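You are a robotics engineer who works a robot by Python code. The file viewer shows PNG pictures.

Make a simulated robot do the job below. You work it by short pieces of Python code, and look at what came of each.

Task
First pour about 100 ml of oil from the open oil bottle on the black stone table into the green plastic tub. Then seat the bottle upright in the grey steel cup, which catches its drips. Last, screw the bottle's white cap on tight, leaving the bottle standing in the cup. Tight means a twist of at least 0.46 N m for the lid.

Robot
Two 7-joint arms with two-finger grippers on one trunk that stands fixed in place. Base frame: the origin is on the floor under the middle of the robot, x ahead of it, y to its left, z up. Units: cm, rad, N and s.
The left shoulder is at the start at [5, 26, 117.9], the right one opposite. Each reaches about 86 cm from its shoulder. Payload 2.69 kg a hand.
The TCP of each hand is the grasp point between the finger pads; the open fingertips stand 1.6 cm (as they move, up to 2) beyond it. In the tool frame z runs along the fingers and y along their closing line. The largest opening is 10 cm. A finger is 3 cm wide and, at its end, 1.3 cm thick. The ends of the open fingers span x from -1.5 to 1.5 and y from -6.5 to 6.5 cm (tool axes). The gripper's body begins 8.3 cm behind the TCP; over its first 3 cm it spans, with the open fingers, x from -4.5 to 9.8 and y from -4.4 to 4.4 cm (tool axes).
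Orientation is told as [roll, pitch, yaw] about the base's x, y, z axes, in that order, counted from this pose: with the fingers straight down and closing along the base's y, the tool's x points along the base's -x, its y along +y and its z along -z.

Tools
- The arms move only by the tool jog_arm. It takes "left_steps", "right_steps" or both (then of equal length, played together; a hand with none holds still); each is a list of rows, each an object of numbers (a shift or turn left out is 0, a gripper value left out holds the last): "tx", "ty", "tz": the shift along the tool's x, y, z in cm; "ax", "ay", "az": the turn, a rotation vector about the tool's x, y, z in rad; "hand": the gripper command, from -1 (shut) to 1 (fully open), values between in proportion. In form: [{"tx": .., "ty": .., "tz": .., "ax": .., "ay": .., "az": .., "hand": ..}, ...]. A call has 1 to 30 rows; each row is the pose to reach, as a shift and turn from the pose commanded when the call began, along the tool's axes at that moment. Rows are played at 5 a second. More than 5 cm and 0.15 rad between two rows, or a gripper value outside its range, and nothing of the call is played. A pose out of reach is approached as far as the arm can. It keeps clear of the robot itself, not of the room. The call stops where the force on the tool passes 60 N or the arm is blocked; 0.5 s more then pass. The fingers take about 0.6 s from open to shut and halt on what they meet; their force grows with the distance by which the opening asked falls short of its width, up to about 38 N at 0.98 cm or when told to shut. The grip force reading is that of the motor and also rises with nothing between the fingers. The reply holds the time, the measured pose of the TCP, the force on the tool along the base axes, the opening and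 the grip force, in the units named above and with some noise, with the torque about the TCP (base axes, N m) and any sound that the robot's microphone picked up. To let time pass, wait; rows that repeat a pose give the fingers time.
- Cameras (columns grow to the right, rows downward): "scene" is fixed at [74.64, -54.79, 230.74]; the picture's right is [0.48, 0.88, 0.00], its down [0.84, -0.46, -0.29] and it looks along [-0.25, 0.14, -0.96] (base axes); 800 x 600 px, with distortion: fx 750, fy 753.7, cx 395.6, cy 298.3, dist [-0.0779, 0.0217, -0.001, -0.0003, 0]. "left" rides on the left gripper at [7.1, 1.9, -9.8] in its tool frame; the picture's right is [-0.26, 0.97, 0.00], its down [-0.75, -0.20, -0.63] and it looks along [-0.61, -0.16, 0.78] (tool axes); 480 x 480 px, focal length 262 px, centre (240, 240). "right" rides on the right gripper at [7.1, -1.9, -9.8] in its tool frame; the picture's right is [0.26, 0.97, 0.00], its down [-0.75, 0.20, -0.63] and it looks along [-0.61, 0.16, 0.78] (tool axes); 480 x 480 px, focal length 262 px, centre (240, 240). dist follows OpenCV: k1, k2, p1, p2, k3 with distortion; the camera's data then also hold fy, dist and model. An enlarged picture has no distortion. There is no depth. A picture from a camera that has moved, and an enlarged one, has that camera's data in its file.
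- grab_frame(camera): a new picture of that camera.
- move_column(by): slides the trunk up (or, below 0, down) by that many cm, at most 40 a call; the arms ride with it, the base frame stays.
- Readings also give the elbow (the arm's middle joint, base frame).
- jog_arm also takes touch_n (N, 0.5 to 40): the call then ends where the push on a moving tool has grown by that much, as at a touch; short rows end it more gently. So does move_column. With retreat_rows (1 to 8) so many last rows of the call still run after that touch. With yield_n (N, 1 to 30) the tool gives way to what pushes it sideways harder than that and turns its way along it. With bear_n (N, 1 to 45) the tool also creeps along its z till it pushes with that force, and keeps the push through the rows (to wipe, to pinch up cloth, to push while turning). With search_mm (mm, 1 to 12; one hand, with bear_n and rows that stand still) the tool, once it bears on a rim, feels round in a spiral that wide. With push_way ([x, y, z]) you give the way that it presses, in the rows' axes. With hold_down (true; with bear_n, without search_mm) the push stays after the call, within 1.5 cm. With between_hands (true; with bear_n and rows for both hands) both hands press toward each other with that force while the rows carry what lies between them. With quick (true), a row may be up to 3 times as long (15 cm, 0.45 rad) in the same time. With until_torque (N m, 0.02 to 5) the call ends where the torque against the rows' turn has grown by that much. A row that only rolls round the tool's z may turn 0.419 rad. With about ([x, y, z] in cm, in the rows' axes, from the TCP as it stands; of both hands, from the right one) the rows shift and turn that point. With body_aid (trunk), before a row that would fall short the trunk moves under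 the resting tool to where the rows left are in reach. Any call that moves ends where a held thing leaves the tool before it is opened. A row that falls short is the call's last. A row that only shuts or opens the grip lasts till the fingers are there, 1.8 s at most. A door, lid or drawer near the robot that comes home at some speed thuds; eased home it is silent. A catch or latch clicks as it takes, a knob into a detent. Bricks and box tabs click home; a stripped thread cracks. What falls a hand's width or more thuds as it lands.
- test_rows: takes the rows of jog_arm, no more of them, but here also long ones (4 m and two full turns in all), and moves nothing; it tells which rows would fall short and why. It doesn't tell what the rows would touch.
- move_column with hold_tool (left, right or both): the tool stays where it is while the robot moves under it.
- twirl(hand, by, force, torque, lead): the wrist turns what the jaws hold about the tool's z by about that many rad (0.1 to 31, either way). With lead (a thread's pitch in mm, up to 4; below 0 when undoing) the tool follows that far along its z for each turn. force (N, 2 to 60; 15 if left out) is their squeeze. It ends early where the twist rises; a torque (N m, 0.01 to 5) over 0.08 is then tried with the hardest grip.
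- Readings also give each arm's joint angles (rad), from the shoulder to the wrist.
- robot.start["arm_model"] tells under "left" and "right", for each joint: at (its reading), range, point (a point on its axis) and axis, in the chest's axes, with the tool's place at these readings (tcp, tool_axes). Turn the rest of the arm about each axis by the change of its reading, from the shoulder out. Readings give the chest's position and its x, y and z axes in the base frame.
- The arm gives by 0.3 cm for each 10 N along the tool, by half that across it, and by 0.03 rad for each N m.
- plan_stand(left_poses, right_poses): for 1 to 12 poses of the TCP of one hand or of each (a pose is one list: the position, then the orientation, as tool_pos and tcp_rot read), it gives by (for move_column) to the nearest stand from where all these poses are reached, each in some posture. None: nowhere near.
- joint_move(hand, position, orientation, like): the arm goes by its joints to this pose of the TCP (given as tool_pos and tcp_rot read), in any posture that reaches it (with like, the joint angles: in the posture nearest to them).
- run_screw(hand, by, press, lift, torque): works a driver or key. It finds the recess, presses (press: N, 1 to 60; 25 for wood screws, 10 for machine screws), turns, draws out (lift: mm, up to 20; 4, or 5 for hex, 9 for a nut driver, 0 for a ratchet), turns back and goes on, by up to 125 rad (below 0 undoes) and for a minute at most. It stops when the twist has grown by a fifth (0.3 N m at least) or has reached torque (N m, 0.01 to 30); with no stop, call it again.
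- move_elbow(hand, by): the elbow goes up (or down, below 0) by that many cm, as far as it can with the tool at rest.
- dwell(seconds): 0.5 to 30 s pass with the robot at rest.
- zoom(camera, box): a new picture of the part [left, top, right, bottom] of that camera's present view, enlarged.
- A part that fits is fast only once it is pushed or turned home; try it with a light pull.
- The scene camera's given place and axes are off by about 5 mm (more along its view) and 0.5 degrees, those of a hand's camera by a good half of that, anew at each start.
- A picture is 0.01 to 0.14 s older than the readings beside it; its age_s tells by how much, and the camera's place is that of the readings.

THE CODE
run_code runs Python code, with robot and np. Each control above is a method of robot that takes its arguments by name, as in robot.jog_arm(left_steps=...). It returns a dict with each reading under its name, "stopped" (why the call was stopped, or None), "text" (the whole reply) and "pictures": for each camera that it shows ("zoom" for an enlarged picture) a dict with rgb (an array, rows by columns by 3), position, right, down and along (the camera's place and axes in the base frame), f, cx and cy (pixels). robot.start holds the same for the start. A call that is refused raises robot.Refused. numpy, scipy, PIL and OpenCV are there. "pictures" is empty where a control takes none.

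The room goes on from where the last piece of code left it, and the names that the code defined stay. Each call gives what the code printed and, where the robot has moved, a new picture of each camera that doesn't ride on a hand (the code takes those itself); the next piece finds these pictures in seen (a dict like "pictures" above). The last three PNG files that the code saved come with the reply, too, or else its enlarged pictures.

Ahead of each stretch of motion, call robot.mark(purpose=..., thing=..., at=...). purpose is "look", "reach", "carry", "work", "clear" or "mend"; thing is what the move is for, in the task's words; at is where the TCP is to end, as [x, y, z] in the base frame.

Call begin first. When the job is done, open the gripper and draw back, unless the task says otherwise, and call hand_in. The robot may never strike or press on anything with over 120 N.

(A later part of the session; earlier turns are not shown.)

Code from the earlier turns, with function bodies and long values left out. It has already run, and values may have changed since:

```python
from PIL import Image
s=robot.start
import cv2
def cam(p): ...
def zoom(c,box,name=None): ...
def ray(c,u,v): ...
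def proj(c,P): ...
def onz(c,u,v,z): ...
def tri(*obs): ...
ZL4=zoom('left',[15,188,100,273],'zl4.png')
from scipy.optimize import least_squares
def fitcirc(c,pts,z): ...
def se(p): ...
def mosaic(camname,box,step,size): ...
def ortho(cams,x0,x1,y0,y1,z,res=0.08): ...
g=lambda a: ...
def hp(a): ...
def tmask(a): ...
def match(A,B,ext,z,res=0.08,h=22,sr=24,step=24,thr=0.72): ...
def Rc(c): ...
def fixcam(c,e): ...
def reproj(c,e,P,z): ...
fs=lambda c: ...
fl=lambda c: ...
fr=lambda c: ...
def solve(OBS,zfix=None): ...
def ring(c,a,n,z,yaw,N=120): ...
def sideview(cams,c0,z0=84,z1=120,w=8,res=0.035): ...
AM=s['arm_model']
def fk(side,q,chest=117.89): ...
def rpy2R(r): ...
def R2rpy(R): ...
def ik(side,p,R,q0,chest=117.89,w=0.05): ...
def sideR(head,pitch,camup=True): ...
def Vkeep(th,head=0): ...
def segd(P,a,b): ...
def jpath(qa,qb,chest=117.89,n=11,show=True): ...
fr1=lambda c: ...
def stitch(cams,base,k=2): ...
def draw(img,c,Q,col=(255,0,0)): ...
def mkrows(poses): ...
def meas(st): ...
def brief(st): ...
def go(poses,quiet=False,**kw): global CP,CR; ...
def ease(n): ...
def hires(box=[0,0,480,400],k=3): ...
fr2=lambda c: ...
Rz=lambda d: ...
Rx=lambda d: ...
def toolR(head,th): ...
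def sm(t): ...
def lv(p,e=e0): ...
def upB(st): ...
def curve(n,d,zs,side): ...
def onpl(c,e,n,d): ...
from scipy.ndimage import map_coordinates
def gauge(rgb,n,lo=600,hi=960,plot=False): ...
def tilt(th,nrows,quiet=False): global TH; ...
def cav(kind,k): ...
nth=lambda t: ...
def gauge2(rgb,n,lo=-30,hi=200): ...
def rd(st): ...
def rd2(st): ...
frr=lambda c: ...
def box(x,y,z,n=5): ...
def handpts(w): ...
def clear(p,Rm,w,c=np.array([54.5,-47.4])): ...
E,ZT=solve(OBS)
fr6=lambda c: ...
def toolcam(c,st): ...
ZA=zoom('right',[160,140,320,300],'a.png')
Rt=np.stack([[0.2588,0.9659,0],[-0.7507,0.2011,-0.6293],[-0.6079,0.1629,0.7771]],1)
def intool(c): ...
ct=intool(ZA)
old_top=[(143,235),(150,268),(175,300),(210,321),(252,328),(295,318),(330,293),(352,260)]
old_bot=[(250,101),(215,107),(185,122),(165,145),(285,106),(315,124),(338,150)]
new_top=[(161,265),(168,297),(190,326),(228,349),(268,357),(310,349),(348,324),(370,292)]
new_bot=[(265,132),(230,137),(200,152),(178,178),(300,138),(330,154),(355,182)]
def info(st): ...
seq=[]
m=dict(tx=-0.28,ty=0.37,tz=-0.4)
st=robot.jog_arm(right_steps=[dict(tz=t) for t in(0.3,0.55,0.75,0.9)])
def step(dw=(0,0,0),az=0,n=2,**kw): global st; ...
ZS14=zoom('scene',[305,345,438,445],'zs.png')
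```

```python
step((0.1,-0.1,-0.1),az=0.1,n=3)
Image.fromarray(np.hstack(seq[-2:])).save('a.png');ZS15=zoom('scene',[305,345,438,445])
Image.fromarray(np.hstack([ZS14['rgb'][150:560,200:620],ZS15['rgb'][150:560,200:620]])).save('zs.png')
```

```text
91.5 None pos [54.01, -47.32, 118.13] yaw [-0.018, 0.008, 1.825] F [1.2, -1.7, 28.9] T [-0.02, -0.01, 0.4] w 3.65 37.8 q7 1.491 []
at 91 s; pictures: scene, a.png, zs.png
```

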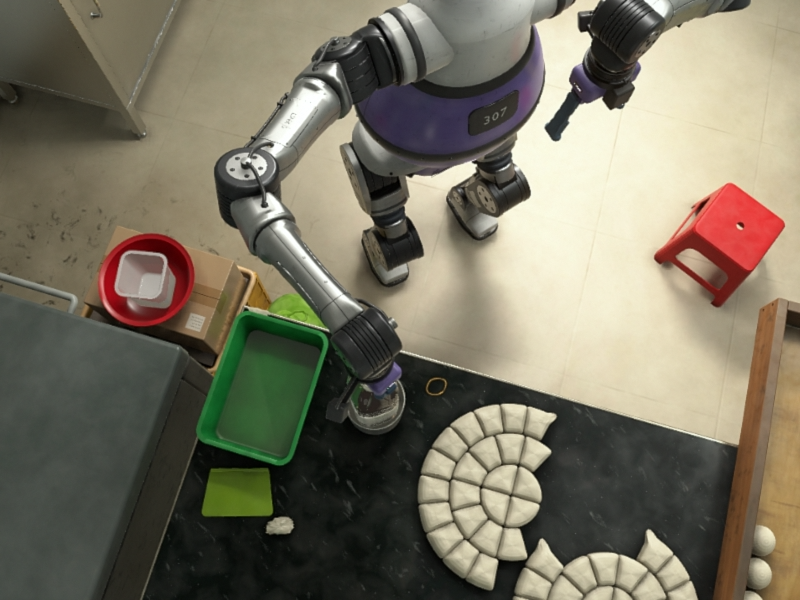

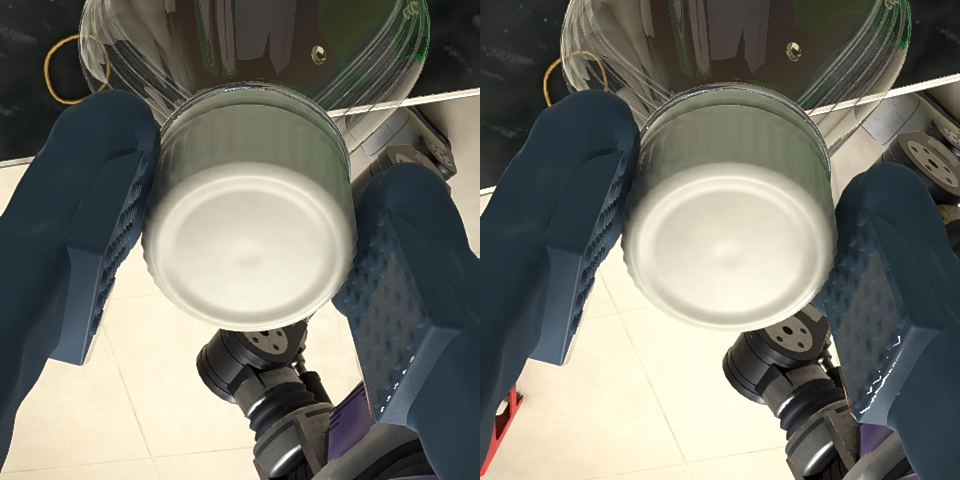

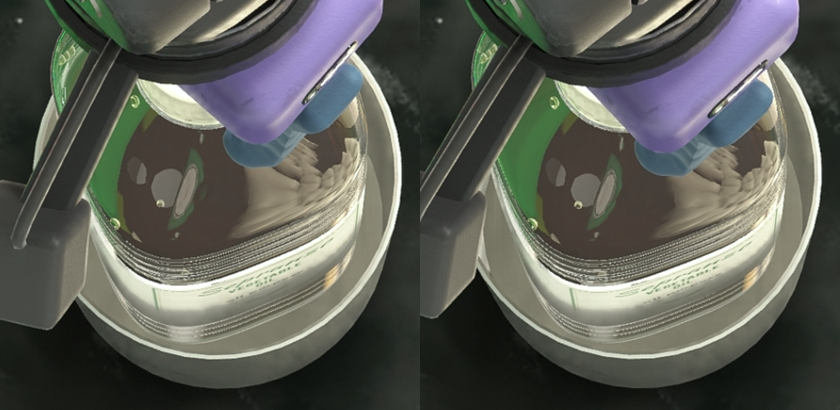

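```python
def ribs(rgb,c=ct):
    an=np.radians(np.arange(-65,50,0.25));G_=rgb.astype(np.float32).mean(-1);pr=0
    for zz in np.linspace(0.75,1.6,18):
        uv=proj(c,np.stack([1.77*np.cos(an),0.07+1.77*np.sin(an),np.full_like(an,zz)],1))-.5
        pr=pr+map_coordinates(G_,[uv[:,1],uv[:,0]],order=1)/18
    from scipy.ndimage import gaussian_filter1d as gf
    return an,pr-gf(pr,20)
for im_ in seq:
    an,pr=ribs(im_);ks=np.arange(20,70);F=np.array([(pr*np.exp(-1j*k*an)).mean() for k in ks]);print(ks[abs(F).argmax()],abs(F).max().round(2),np.round([np.degrees(np.angle(F[ks==k][0]))/k for k in(36,40,48)],2))
def enh(a): 
    G_=a[60:340,130:380].astype(np.float32).mean(-1);return np.clip(128+12*(cv2.GaussianBlur(G_,(0,0),.8)-cv2.GaussianBlur(G_,(0,0),6)),0,255).astype(np.uint8)
Image.fromarray(np.hstack([enh(a) for a in seq[-3:]])).resize((1350,504)).save('e.png')
```

```text
34 0.77 [-0.97 -2.8   0.73]
34 0.68 [-0.55 -2.84  0.67]
38 0.72 [ 2.79 -2.55  0.69]
34 0.96 [-0.34 -2.17  0.54]
33 0.84 [-3.48 -0.67  2.03]
at 91 s; pictures: e.png
```

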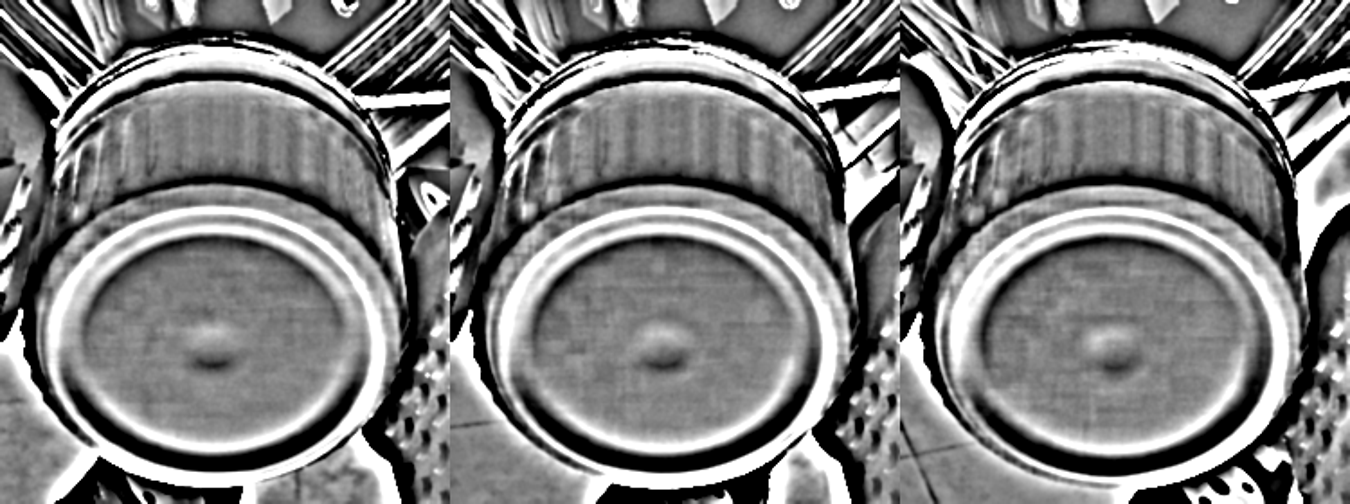

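```python
def hz(): return zoom('right',[200,160,285,255])
def step(dw=(0,0,0),az=0,n=2,hold=4,**kw):
    global st
    t=meas(st)[1].T@np.array(dw,float)
    st=robot.jog_arm(right_steps=[dict(tx=float(t[0]*k),ty=float(t[1]*k),tz=float(t[2]*k),az=float(az*k)) for k in list(np.arange(1,n+1)/n)+[1.]*hold],**kw);info(st);print('   mean',st.get('right_mean force'));HZ.append(hz());LZ.append(zoom('left',[15,190,105,280]))
HZ=[hz()];LZ=[zoom('left',[15,190,105,280])]
step((0.15,-0.25,-0.3),0,2)
def enh2(a): 
    G_=a.astype(np.float32).mean(-1);return np.clip(128+14*(cv2.GaussianBlur(G_,(0,0),1.5)-cv2.GaussianBlur(G_,(0,0),14)),0,255).astype(np.uint8)
Image.fromarray(np.hstack([h['rgb'] for h in HZ[-2:]])).save('a.png')
Image.fromarray(np.hstack([enh2(ZL4['rgb']),enh2(LZ[-1]['rgb'])])).save('l.png')
ql=np.array(s['left_joint angles']);rg=np.array(AM['left']['range'])
for ch in(117.9,108):
    r=least_squares(lambda q:fk('left',q,ch)[0]-[54.3,-47.3,106],[1.5,-0.3,-1.5,1.0,0,0,0],bounds=(rg[:,0],rg[:,1]));print('left reach short by',np.linalg.norm(r.fun).round(1),fk('left',r.x,ch)[0].round(1),r.x.round(2))
```

```text
92.7 None pos [54.02, -47.38, 118.16] yaw [-0.017, 0.003, 1.816] F [-2.5, 1.0, 31.7] T [0.04, -0.01, 0.16] w 3.65 38.2 q7 1.489 []
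   mean [-2.23, 0.3, 31.74]
left reach short by 9.7 [ 51.1 -38.2 106.8] [ 1.33 -0.4  -1.57  0.89 -0.01 -0.06  0.  ]
left reach short by 9.2 [ 51.4 -38.5 106.1] [ 1.53 -0.4  -1.57  0.91 -0.   -0.06 -0.  ]
at 93 s; pictures: scene, a.png, l.png
```

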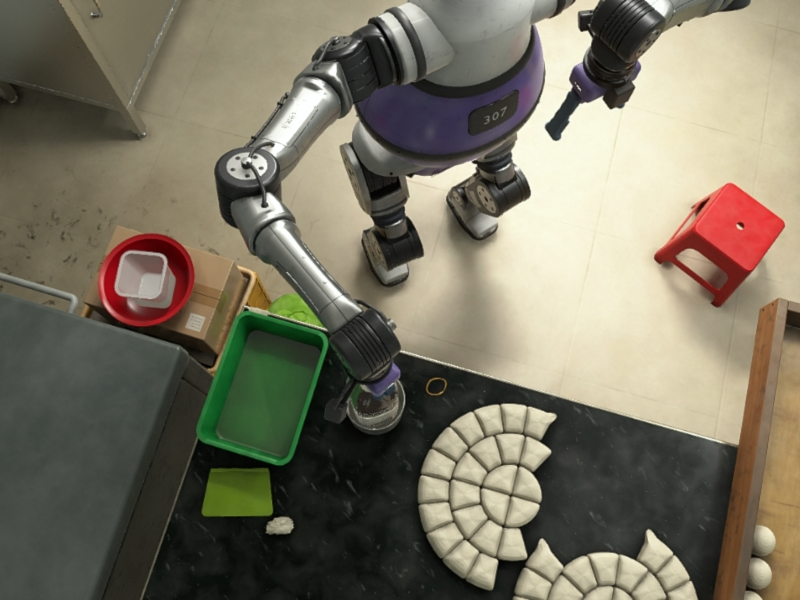

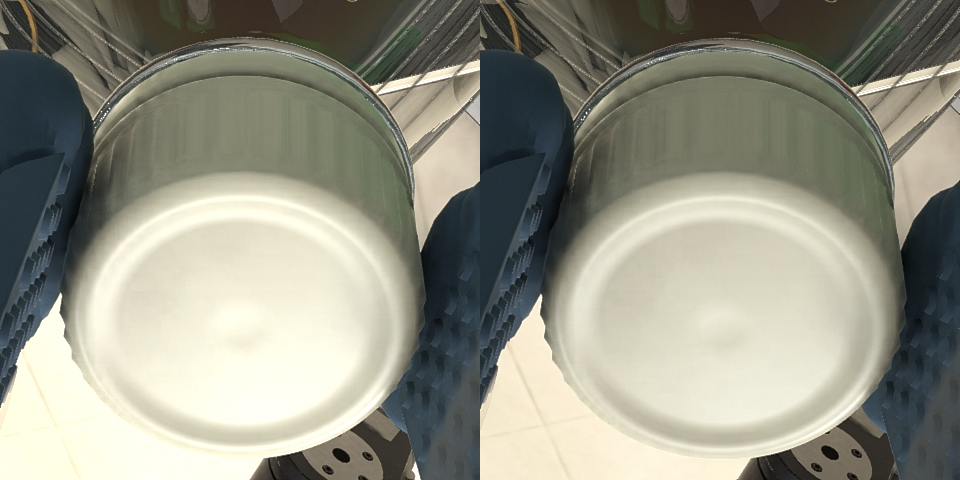

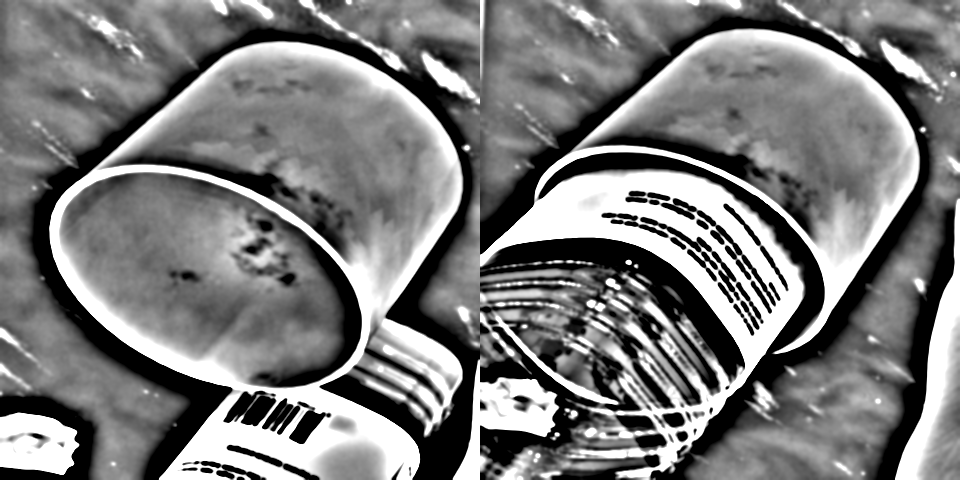

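```python
step((-0.07,0.05,-0.17),0,2,hold=3)
Image.fromarray(np.hstack([h['rgb'] for h in HZ[-2:]])).save('a.png')
```

```text
93.8 None pos [53.97, -47.36, 118.15] yaw [-0.017, 0.002, 1.813] F [-1.0, 0.7, 33.2] T [-0.01, 0.04, 0.04] w 3.65 37.8 q7 1.494 []
   mean [-0.68, 0.34, 33.74]
at 94 s; pictures: scene, a.png
```

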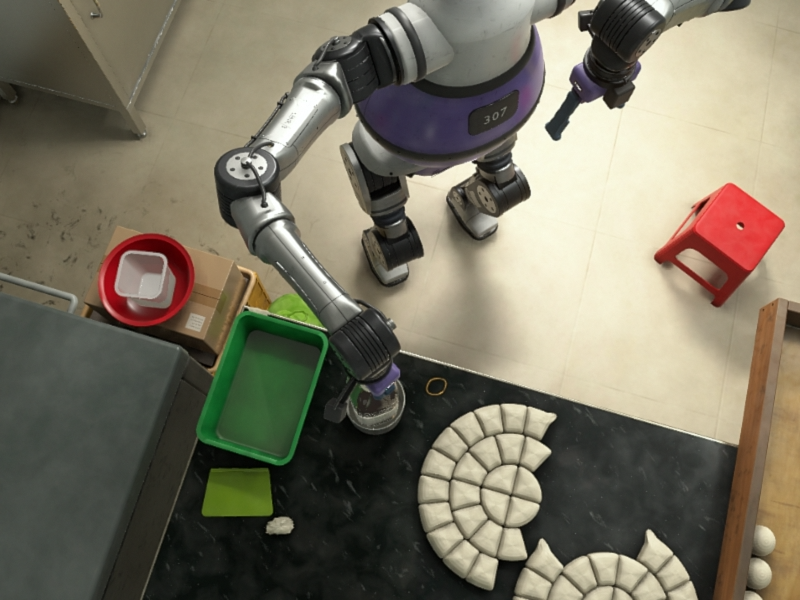

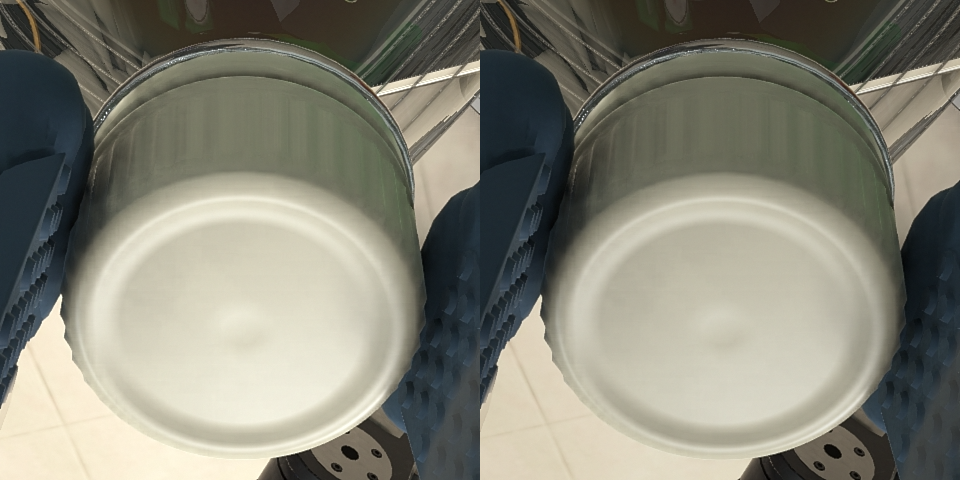

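```python
ZS16=zoom('scene',[305,345,438,445])
step((0,0,-0.08),0.35,7,hold=0,until_torque=0.55)
print(st['text'][st['text'].find('right_tool_pos'):])
ZS17=zoom('scene',[305,345,438,445])
Image.fromarray(np.hstack([h['rgb'] for h in HZ[-2:]])).save('a.png');Image.fromarray(np.hstack(seq[-2:])).save('b.png')
Image.fromarray(np.hstack([ZS16['rgb'][150:560,200:620],ZS17['rgb'][150:560,200:620]])).save('zs.png')
```

```text
95.9 None pos [54.15, -47.42, 117.59] yaw [-0.015, -0.002, 1.475] F [0.0, 1.6, 26.4] T [0.01, 0.02, 0.33] w 3.58 37.9 q7 1.836 []
   mean None
right_tool_pos: [54.15, -47.42, 117.59]
right_tcp_rot: [-0.015, -0.002, 1.475]
right_ft_force: [0.0, 1.6, 26.4]
right_torque: [0.01, 0.02, 0.33]
right_gripper_width: 3.58
right_grasp_force: 37.9
right_joint angles: [2.18, 0.913, -1.97, 1.121, -1.285, 1.801, 1.836]
right_elbow: [23.33, -51.02, 129.56]
right joints allow a turn about the tool's z of: [1.222, -4.887]
trunk travel left (down, up): [-23.6, 8.6]
chest position: [-0.24, 0.11, 117.82]
chest axes: [[1.0, 0.0, 0.0024], [0.0, 1.0, -0.0021], [-0.0024, 0.0021, 1.0]]
at 96 s; pictures: scene, a.png, b.png, zs.png
```

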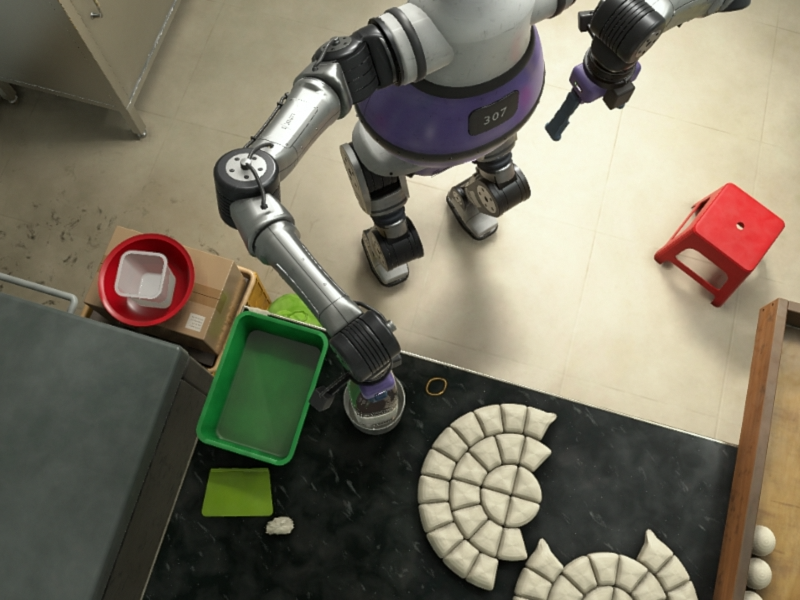

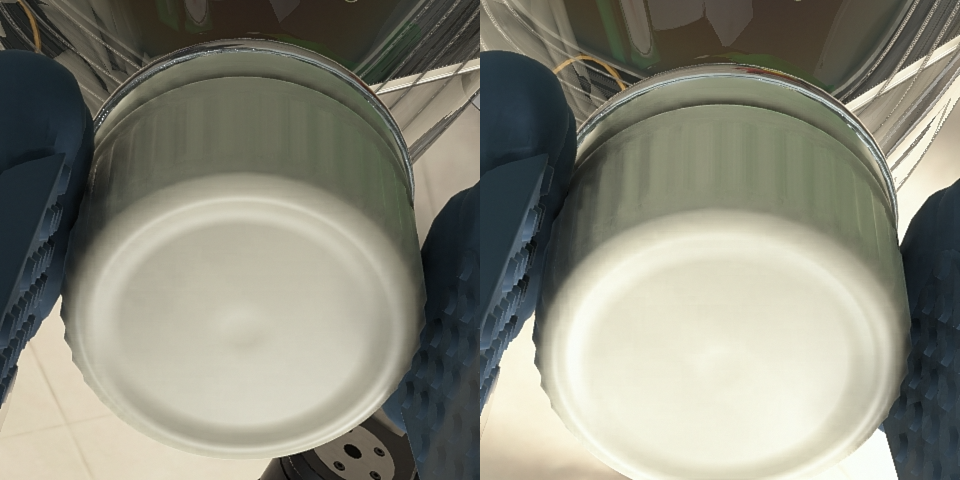

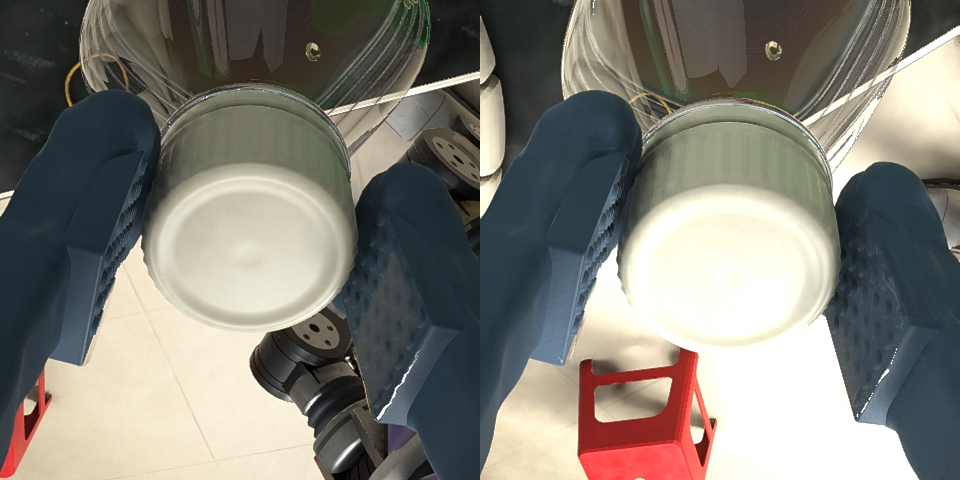

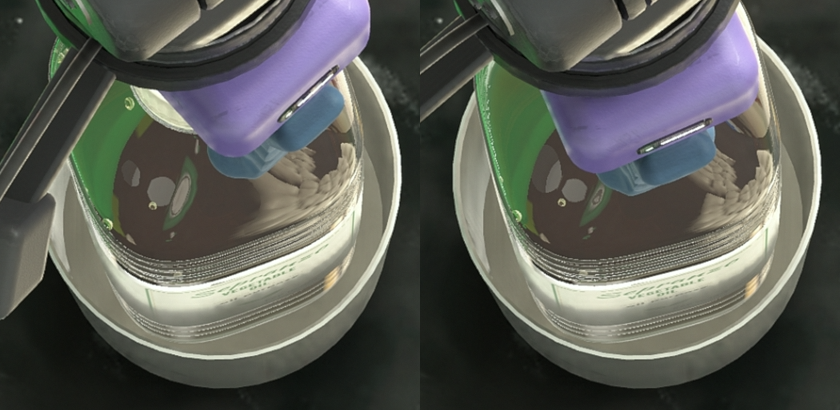

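```python
u=np.array([54.2-35.2,-47.3-11.5]);u/=np.linalg.norm(u);print(u,np.degrees(np.arctan2(u[1],u[0])))
for back in(9,10,11,12,13,15):
    p=np.array([54.2,-47.3])-back*u
    print(back,p.round(1),[robot.plan_stand(left_poses=[[*p.tolist(),105.5,*R2rpy(sideR(-72,8,up)).tolist()]])['text'] for up in(True,False)])
```

```text
[ 0.30747557 -0.95155598] -72.09283769728319
9 [ 51.4 -38.7] ['by: None', 'by: None']
10 [ 51.1 -37.8] ['by: -10.0', 'by: -10.0']
11 [ 50.8 -36.8] ['by: -10.0', 'by: -10.0']
12 [ 50.5 -35.9] ['by: -10.0', 'by: -10.0']
13 [ 50.2 -34.9] ['by: -10.0', 'by: -10.0']
15 [ 49.6 -33. ] ['by: -10.0', 'by: -10.0']
at 96 s; pictures: scene
```

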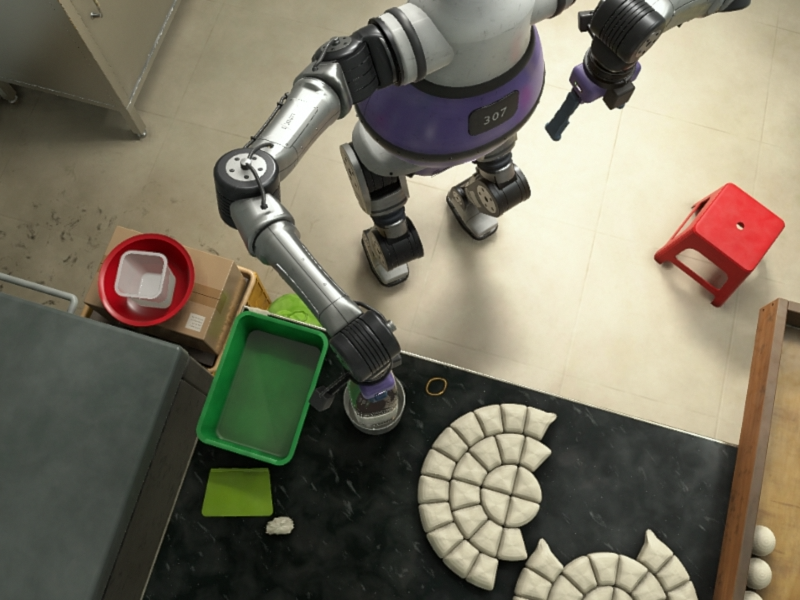

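```python
Rm=sideR(np.degrees(st['right_tcp_rot'][2])-180,90)
def row(dw,az=0,**k):
    t=Rm.T@np.array(dw,float);return dict(tx=float(t[0]),ty=float(t[1]),tz=float(t[2]),az=float(az),**k)
d0=np.array([-0.18,0.36,1.55])
rows=[row(d0*.5),row(d0),row(d0,hand=0.0)]
for k in range(1,12):
    rows.append(row(d0+[0,0,2.75*sm(k/7)],-1.6*k/11,**(dict(hand=-0.42) if k>=9 else {})))
robot.mark(purpose='mend',thing='white cap',at=[54.1,-47.35,119.8])
st=robot.jog_arm(right_steps=rows);info(st)
ZA=zoom('right',[160,110,320,270],'a.png');ZL13=zoom('left',[0,265,80,345],'zl.png')
```

```text
99.3 None pos [54.02, -47.4, 120.5] yaw [-0.001, 0.0, 3.061] F [0.0, 0.0, 0.2] T [-0.04, -0.02, 0.03] w 2.94 0.1 q7 0.232 []
at 99 s; pictures: scene, a.png, zl.png
```

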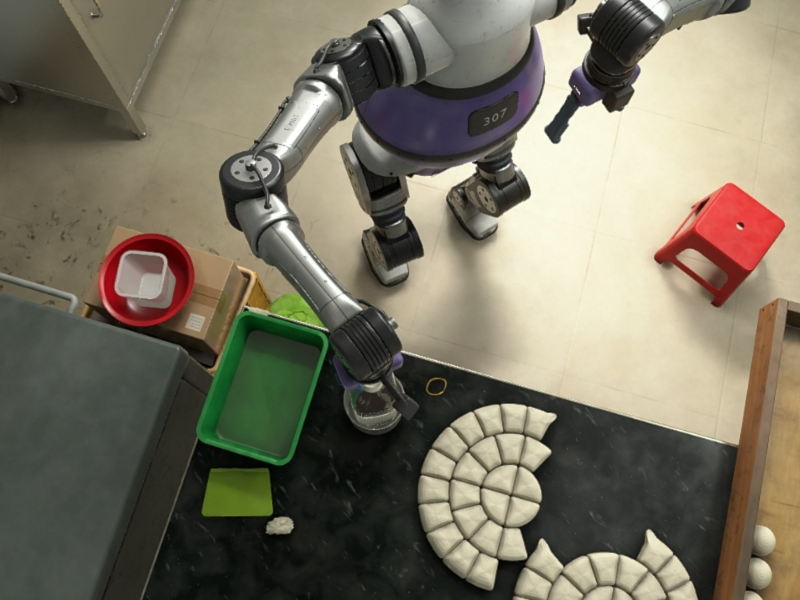

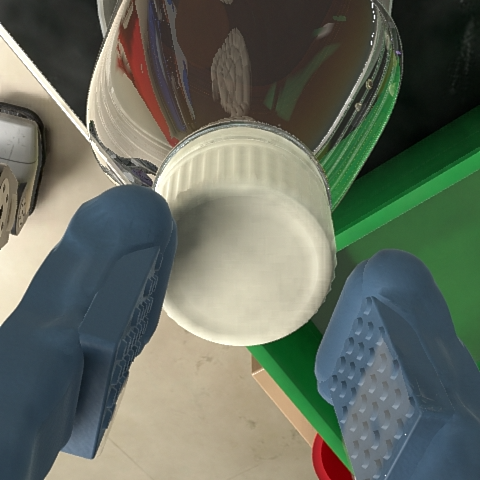

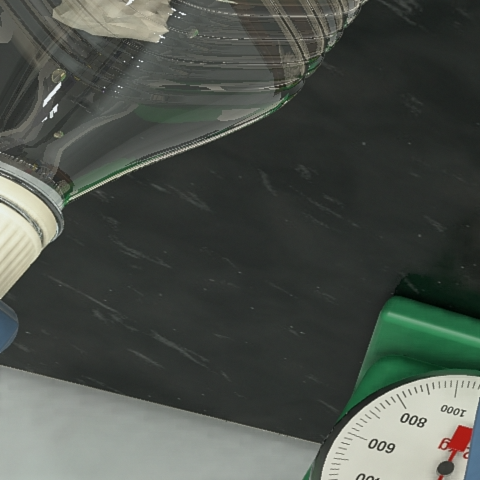

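```python
ct2=intool(ZA);zt=(ZA['position']-meas(st)[1]@[7.1,-1.9,-9.8]);print(zt)
top=[(164,310),(185,328),(215,342),(250,346),(285,336),(312,315),(330,288),(337,255)];bot=[(243,137),(210,143),(180,160),(275,141),(303,157),(322,180)]
dz=zt[2]-118.27
a,_=fitcirc(ct2,top,0.45+dz);b,_=fitcirc(ct2,bot,2.15+dz);print(dz,a,b)
off=(a[:2]+b[:2])/2-[0.0,0.07];print(off);assert np.linalg.norm(off)<0.6
rows=[dict(tx=float(off[0]),ty=float(off[1]),tz=float(t)) for t in [0.1]+list(np.arange(0.2,1.9,0.12))]
st=robot.jog_arm(right_steps=rows,touch_n=5);info(st)
ZA=zoom('right',[160,110,320,270],'a.png');ZL13=zoom('left',[0,265,80,345],'zl.png');print(ZA['position']-meas(st)[1]@[7.1,-1.9,-9.8])
```

```text
[ 54.20087409 -47.49247518 120.3781049 ]
2.1081049003162633 [ 0.01 -0.09  1.77] [ 0.06 -0.06  1.82]
[ 0.035 -0.145]
101.3 stopped in row 8 (right hand): the force on the tool changed by as much as was asked; the commanded pose now lies on the row's line, as far along as the tool got pos [54.15, -47.14, 119.96] yaw [0.0, 0.0, 3.058] F [0.0, 0.7, 1.2] T [-0.04, -0.02, -0.01] w 2.94 0.6 q7 0.248 []
[ 54.05615087 -47.21054865 119.88      ]
at 101 s; pictures: scene, a.png, zl.png
```

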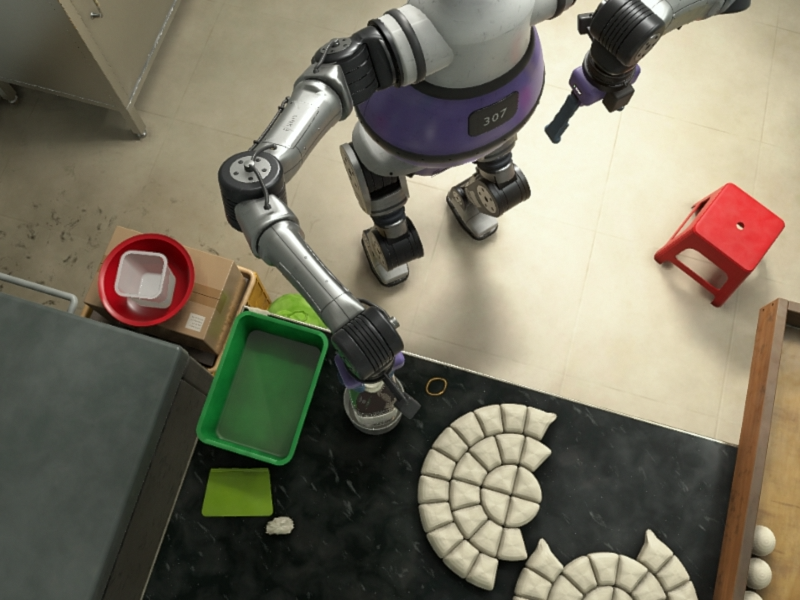

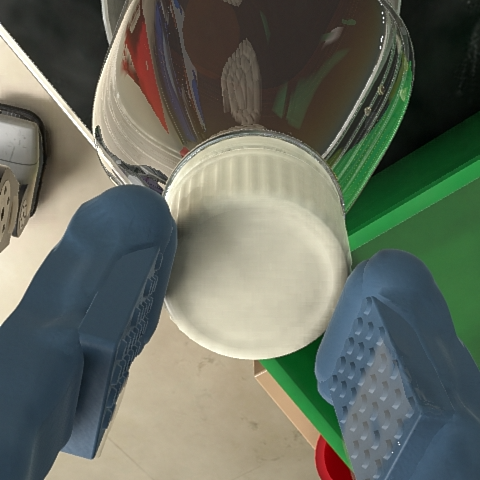

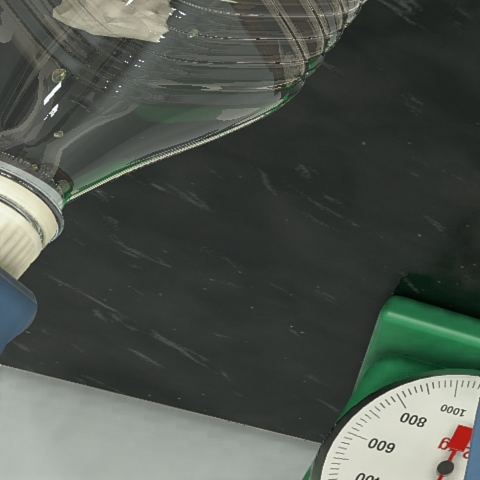

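```python
robot.mark(purpose='work',thing='white cap',at=[54.1,-47.25,119.85])
def hz(): return zoom('right',[160,110,320,270])
def step(dw=(0,0,0),az=0,n=2,hold=3,tilt=(0,0,0),**kw):
    global st
    Rm=sideR(np.degrees(st['right_tcp_rot'][2])-180,90);t=Rm.T@np.array(dw,float);a=Rm.T@np.array(tilt,float)
    st=robot.jog_arm(right_steps=[dict(tx=float(t[0]*k),ty=float(t[1]*k),tz=float(t[2]*k),ax=float(a[0]*k),ay=float(a[1]*k),az=float(az*k)) for k in list(np.arange(1,n+1)/n)+[1.]*hold],**kw);info(st);print('   mean',st.get('right_mean force'));HZ.append(hz())
step((0.15,-0.35,-2.1),0,5)
Image.fromarray(np.hstack([ZA['rgb'],HZ[-1]['rgb']])).save('a.png')
```

```text
102.9 None pos [54.03, -47.13, 119.82] yaw [0.008, 0.017, 3.059] F [-0.9, -1.6, 34.8] T [-0.35, 0.03, -0.05] w 2.94 0.1 q7 0.25 []
   mean [-0.14, -1.6, 34.65]
at 103 s; pictures: scene, a.png
```

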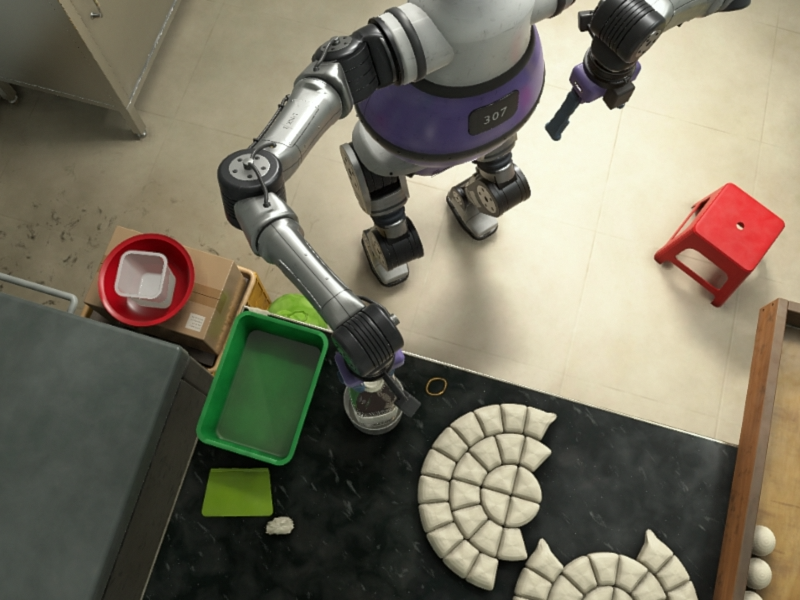

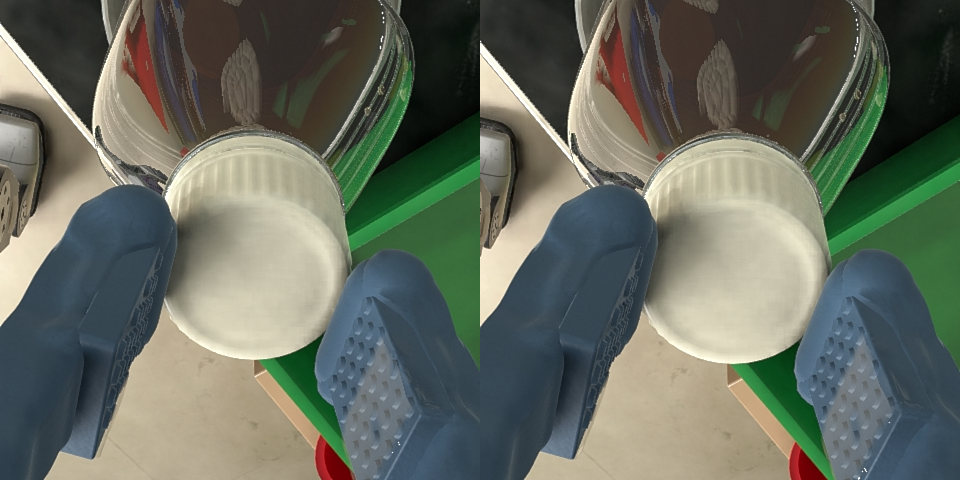

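```python
step((0.07,-0.25,-0.95),0,3,tilt=(-0.011,0.012,0))
Image.fromarray(np.hstack([h['rgb'] for h in HZ[-2:]])).save('a.png')
```

```text
104.2 None pos [54.0, -47.14, 119.79] yaw [0.015, 0.018, 3.062] F [0.8, -0.2, 51.5] T [-0.4, 0.04, -0.04] w 2.94 0.0 q7 0.243 []
   mean [0.37, -0.8, 51.57]
at 104 s; pictures: scene, a.png
```

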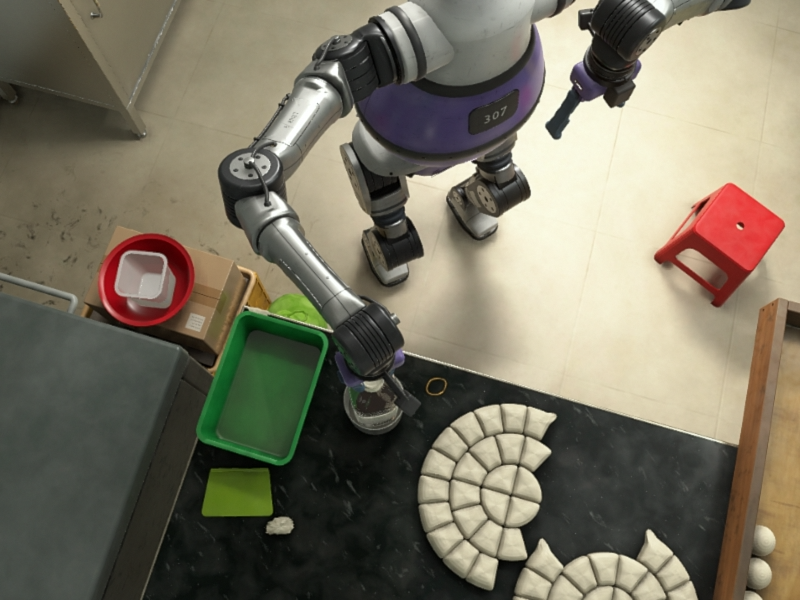

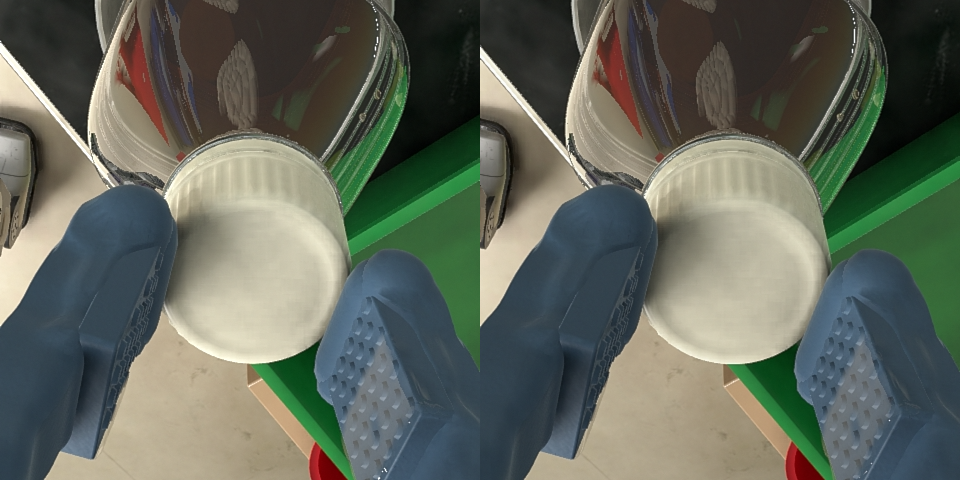

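```python
ZS16=zoom('scene',[305,345,438,445]);A0=zoom('right',[205,148,285,228]);LZ.append(zoom('left',[0,210,120,330]))
step((0,-0.03,-0.05),0.24,6,hold=0,tilt=(-0.012,0.004,0),until_torque=0.58)
print(st['text'][st['text'].find('right_tool_pos'):])
ZS17=zoom('scene',[305,345,438,445]);A1=zoom('right',[205,148,285,228]);LZ.append(zoom('left',[0,210,120,330]))
Image.fromarray(np.vstack([np.hstack([h['rgb'] for h in HZ[-2:]]),np.hstack([A0['rgb'],A1['rgb']])])).save('a.png')
Image.fromarray(np.hstack([ZS16['rgb'][150:560,200:620],ZS17['rgb'][150:560,200:620]])).save('zs.png')
Image.fromarray(np.hstack([h['rgb'] for h in LZ[-2:]])).save('zl.png')
```

```text
106.2 stopped in row 4 (right hand): the torque grew by the amount asked; the commanded pose is now the measured one pos [54.26, -47.27, 119.85] yaw [0.015, 0.009, 2.951] F [-1.3, 2.2, 5.0] T [0.07, 0.03, 0.06] w 2.94 0.0 q7 0.349 []
   mean None
right_tool_pos: [54.26, -47.27, 119.85]
right_tcp_rot: [0.015, 0.009, 2.951]
right_ft_force: [-1.3, 2.2, 5.0]
right_torque: [0.07, 0.03, 0.06]
right_gripper_width: 2.94
right_grasp_force: 0.0
right_joint angles: [2.161, 0.874, -1.878, 1.058, -1.339, 1.885, 0.349]
right_elbow: [24.0, -50.33, 129.84]
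right joints allow a turn about the tool's z of: [2.618, -3.316]
trunk travel left (down, up): [-23.7, 8.6]
chest position: [-0.21, 0.02, 117.8]
chest axes: [[1.0, 0.0, 0.0016], [0.0, 1.0, -0.0013], [-0.0016, 0.0013, 1.0]]
stopped in row 4 (right hand): the torque grew by the amount asked; the commanded pose is now the measured one
at 106 s; pictures: scene, a.png, zs.png, zl.png
```

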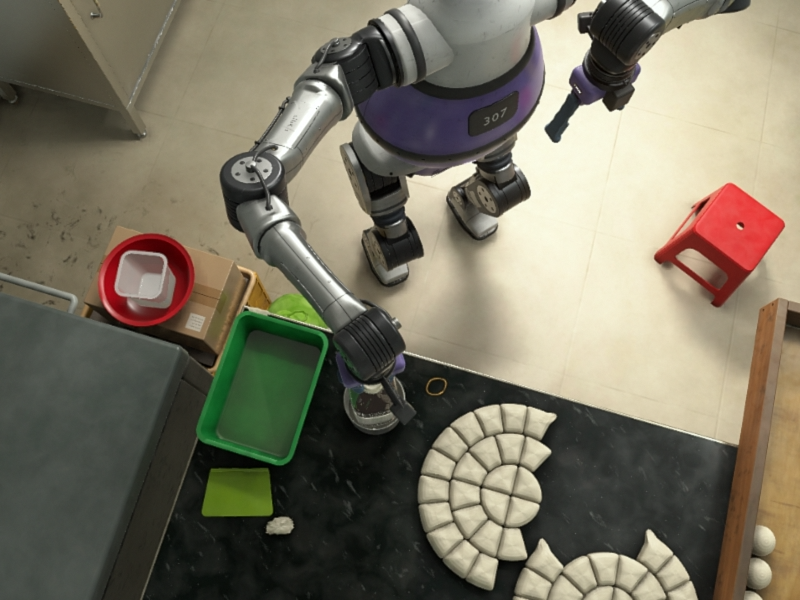

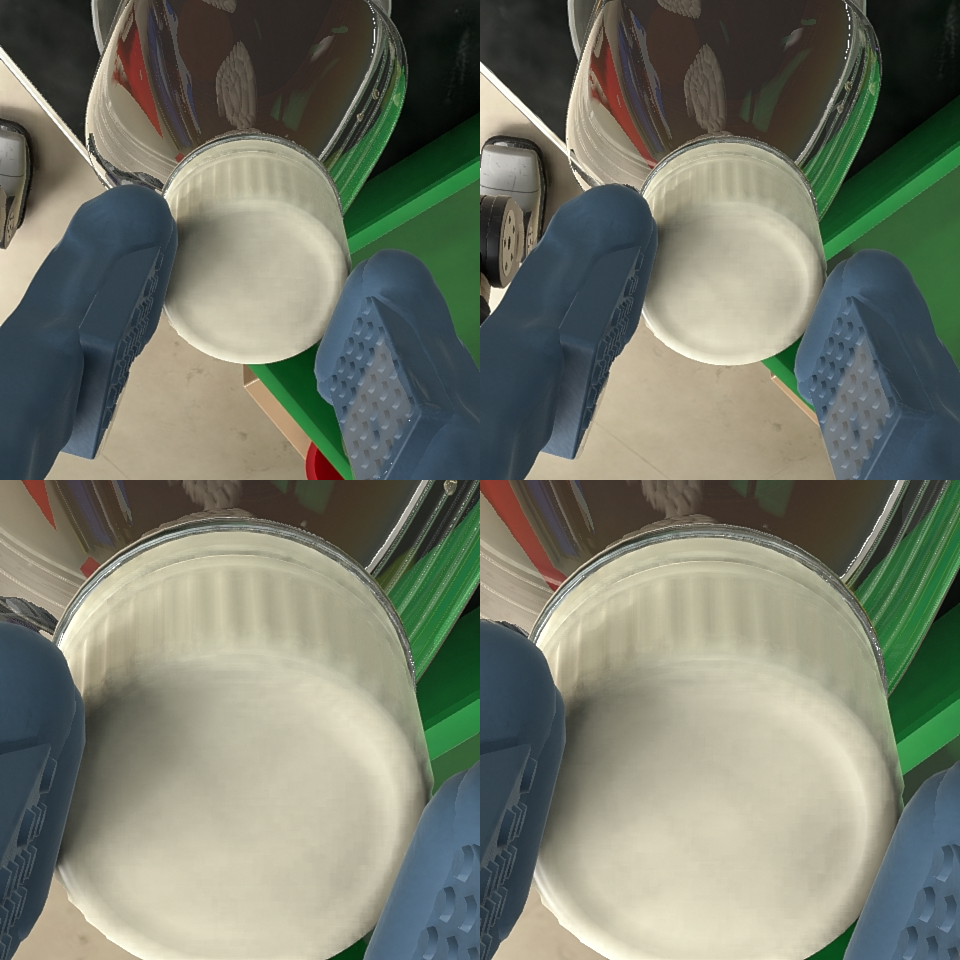

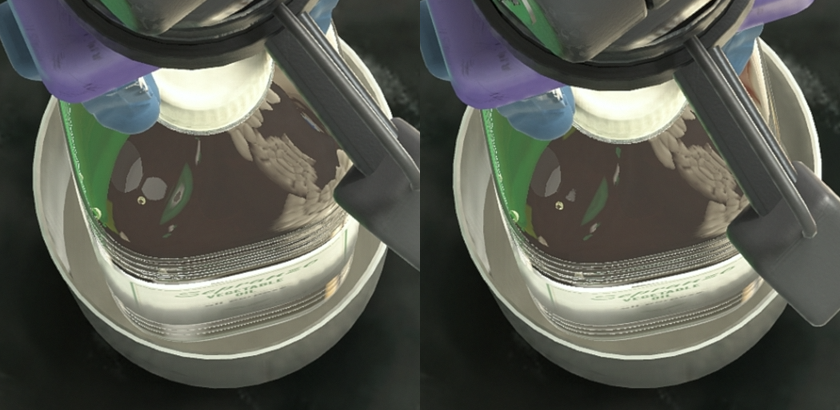

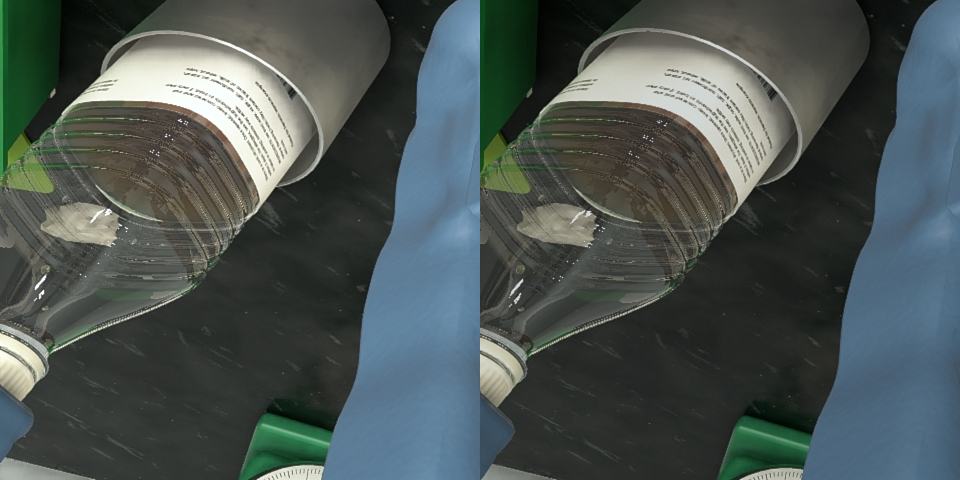

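```python
step((0.14,-0.5,-2.75),0,6,hold=0,tilt=(-0.002,0.018,0))
F=np.array(st['right_ft_force']);assert not st['stopped'] and 42<F[2]<57 and np.hypot(*F[:2])<4
ZS18=zoom('scene',[305,345,438,445]);A0=zoom('right',[205,148,285,228])
step((F[0]*0.03,F[1]*0.04,-(53.5-F[2])/18),0.11,4,hold=0,until_torque=0.8)
ZS19=zoom('scene',[305,345,438,445]);A1=zoom('right',[205,148,285,228])
print(st['text'][st['text'].find('right_tool_pos'):])
Image.fromarray(np.vstack([np.hstack([h['rgb'] for h in HZ[-2:]]),np.hstack([A0['rgb'],A1['rgb']])])).save('a.png')
Image.fromarray(np.hstack([ZS18['rgb'][150:560,200:620],ZS19['rgb'][150:560,200:620]])).save('zs.png')
```

```text
108.0 None pos [54.04, -47.16, 119.69] yaw [0.009, 0.017, 2.952] F [0.1, 2.0, 55.5] T [0.32, 0.04, 0.07] w 2.94 0.0 q7 0.346 []
   mean None
109.8 None pos [54.09, -47.12, 119.71] yaw [0.009, 0.011, 2.867] F [-1.9, -0.9, 53.0] T [0.07, 0.11, 0.55] w 2.88 0.1 q7 0.428 []
   mean None
right_tool_pos: [54.09, -47.12, 119.71]
right_tcp_rot: [0.009, 0.011, 2.867]
right_ft_force: [-1.9, -0.9, 53.0]
right_torque: [0.07, 0.11, 0.55]
right_gripper_width: 2.88
right_grasp_force: 0.1
right_joint angles: [2.145, 0.878, -1.869, 1.049, -1.34, 1.876, 0.428]
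right_elbow: [24.3, -50.35, 129.51]
right joints allow a turn about the tool's z of: [2.443, -3.491]
trunk travel left (down, up): [-23.7, 8.6]
chest position: [-0.46, 0.33, 117.79]
chest axes: [[1.0, 0.0, 0.005], [0.0, 1.0, -0.0041], [-0.005, 0.0041, 1.0]]
at 110 s; pictures: scene, a.png, zs.png
```

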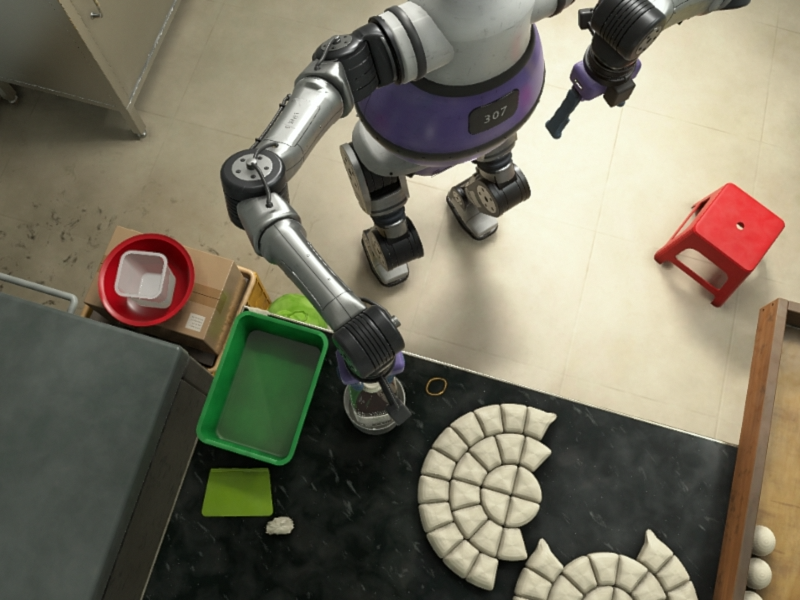

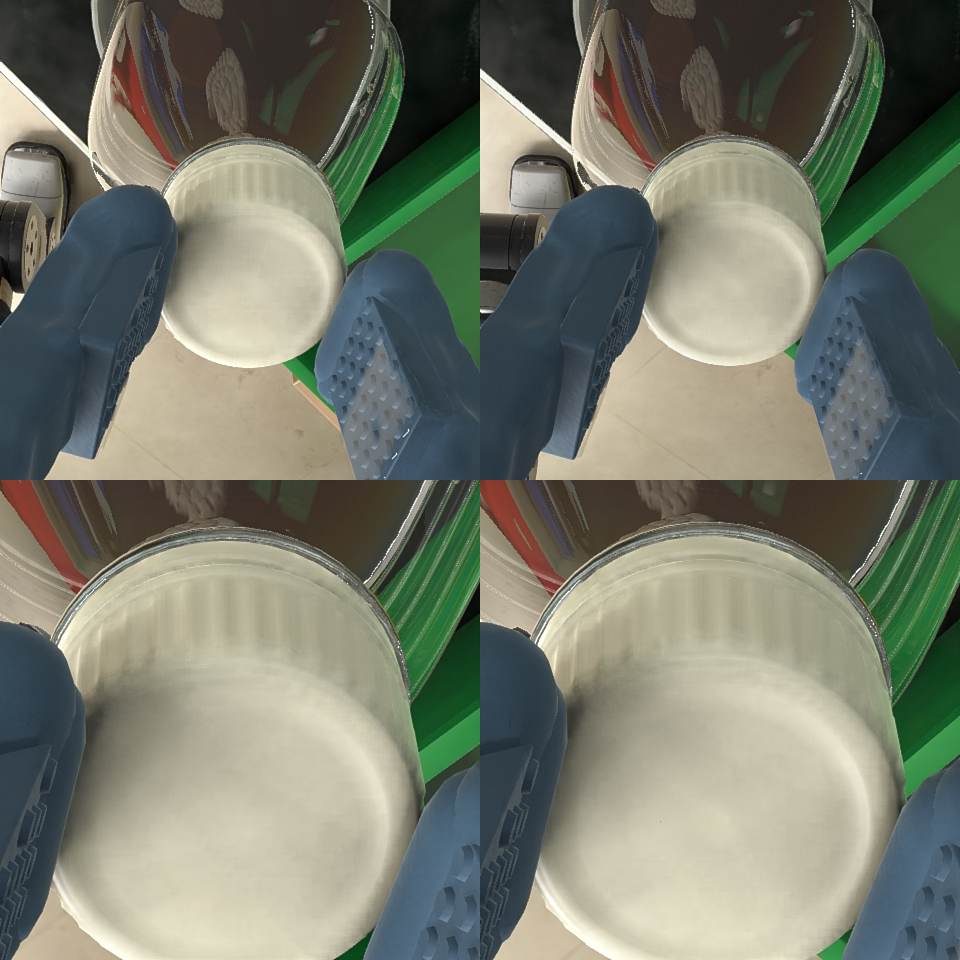

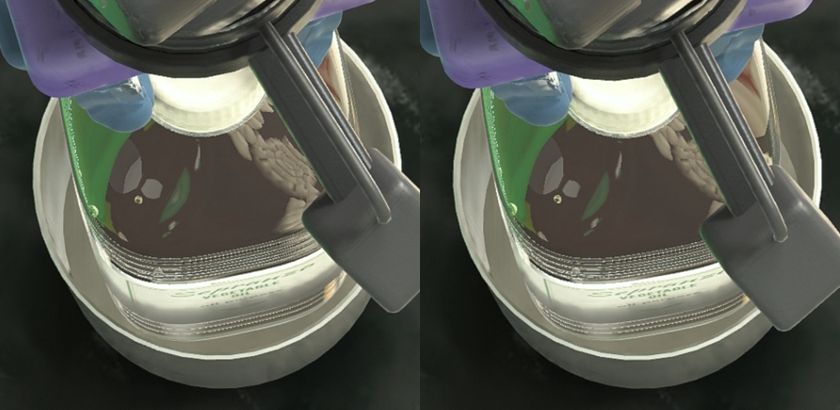

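```python
Rm=sideR(np.degrees(st['right_tcp_rot'][2])-180,90)
d0=np.array([-0.2,0.55,3.15]);d1=d0+[0,0,1.2];d2=d0+[-13,7,6]
robot.mark(purpose='clear',thing='white cap',at=[41.1,-40.2,125.9])
rows=[row(d0*k) for k in(.25,.5,.75,1.0)]+[row(d1)]+[row(d1+(d2-d1)*np.array([t,t,min(1,t**.6)]),hand=1.0) for t in ease(7)]
print(robot.test_rows(right_steps=rows)['text'])
st=robot.jog_arm(right_steps=rows);info(st)
ZF=zoom('scene',[180,290,500,530],'f.png');ZF2=zoom('scene',[325,355,458,455],'f2.png');ZF3=zoom('left',[0,185,150,335],'f3.png')
```

```text
every row is in reach
112.6 None pos [41.76, -39.77, 125.8] yaw [0.025, -0.002, 2.838] F [0.3, 0.3, 0.0] T [-0.04, 0.03, 0.0] w 9.99 0.0 q7 0.866 []
at 113 s; pictures: scene, f.png, f2.png, f3.png
```

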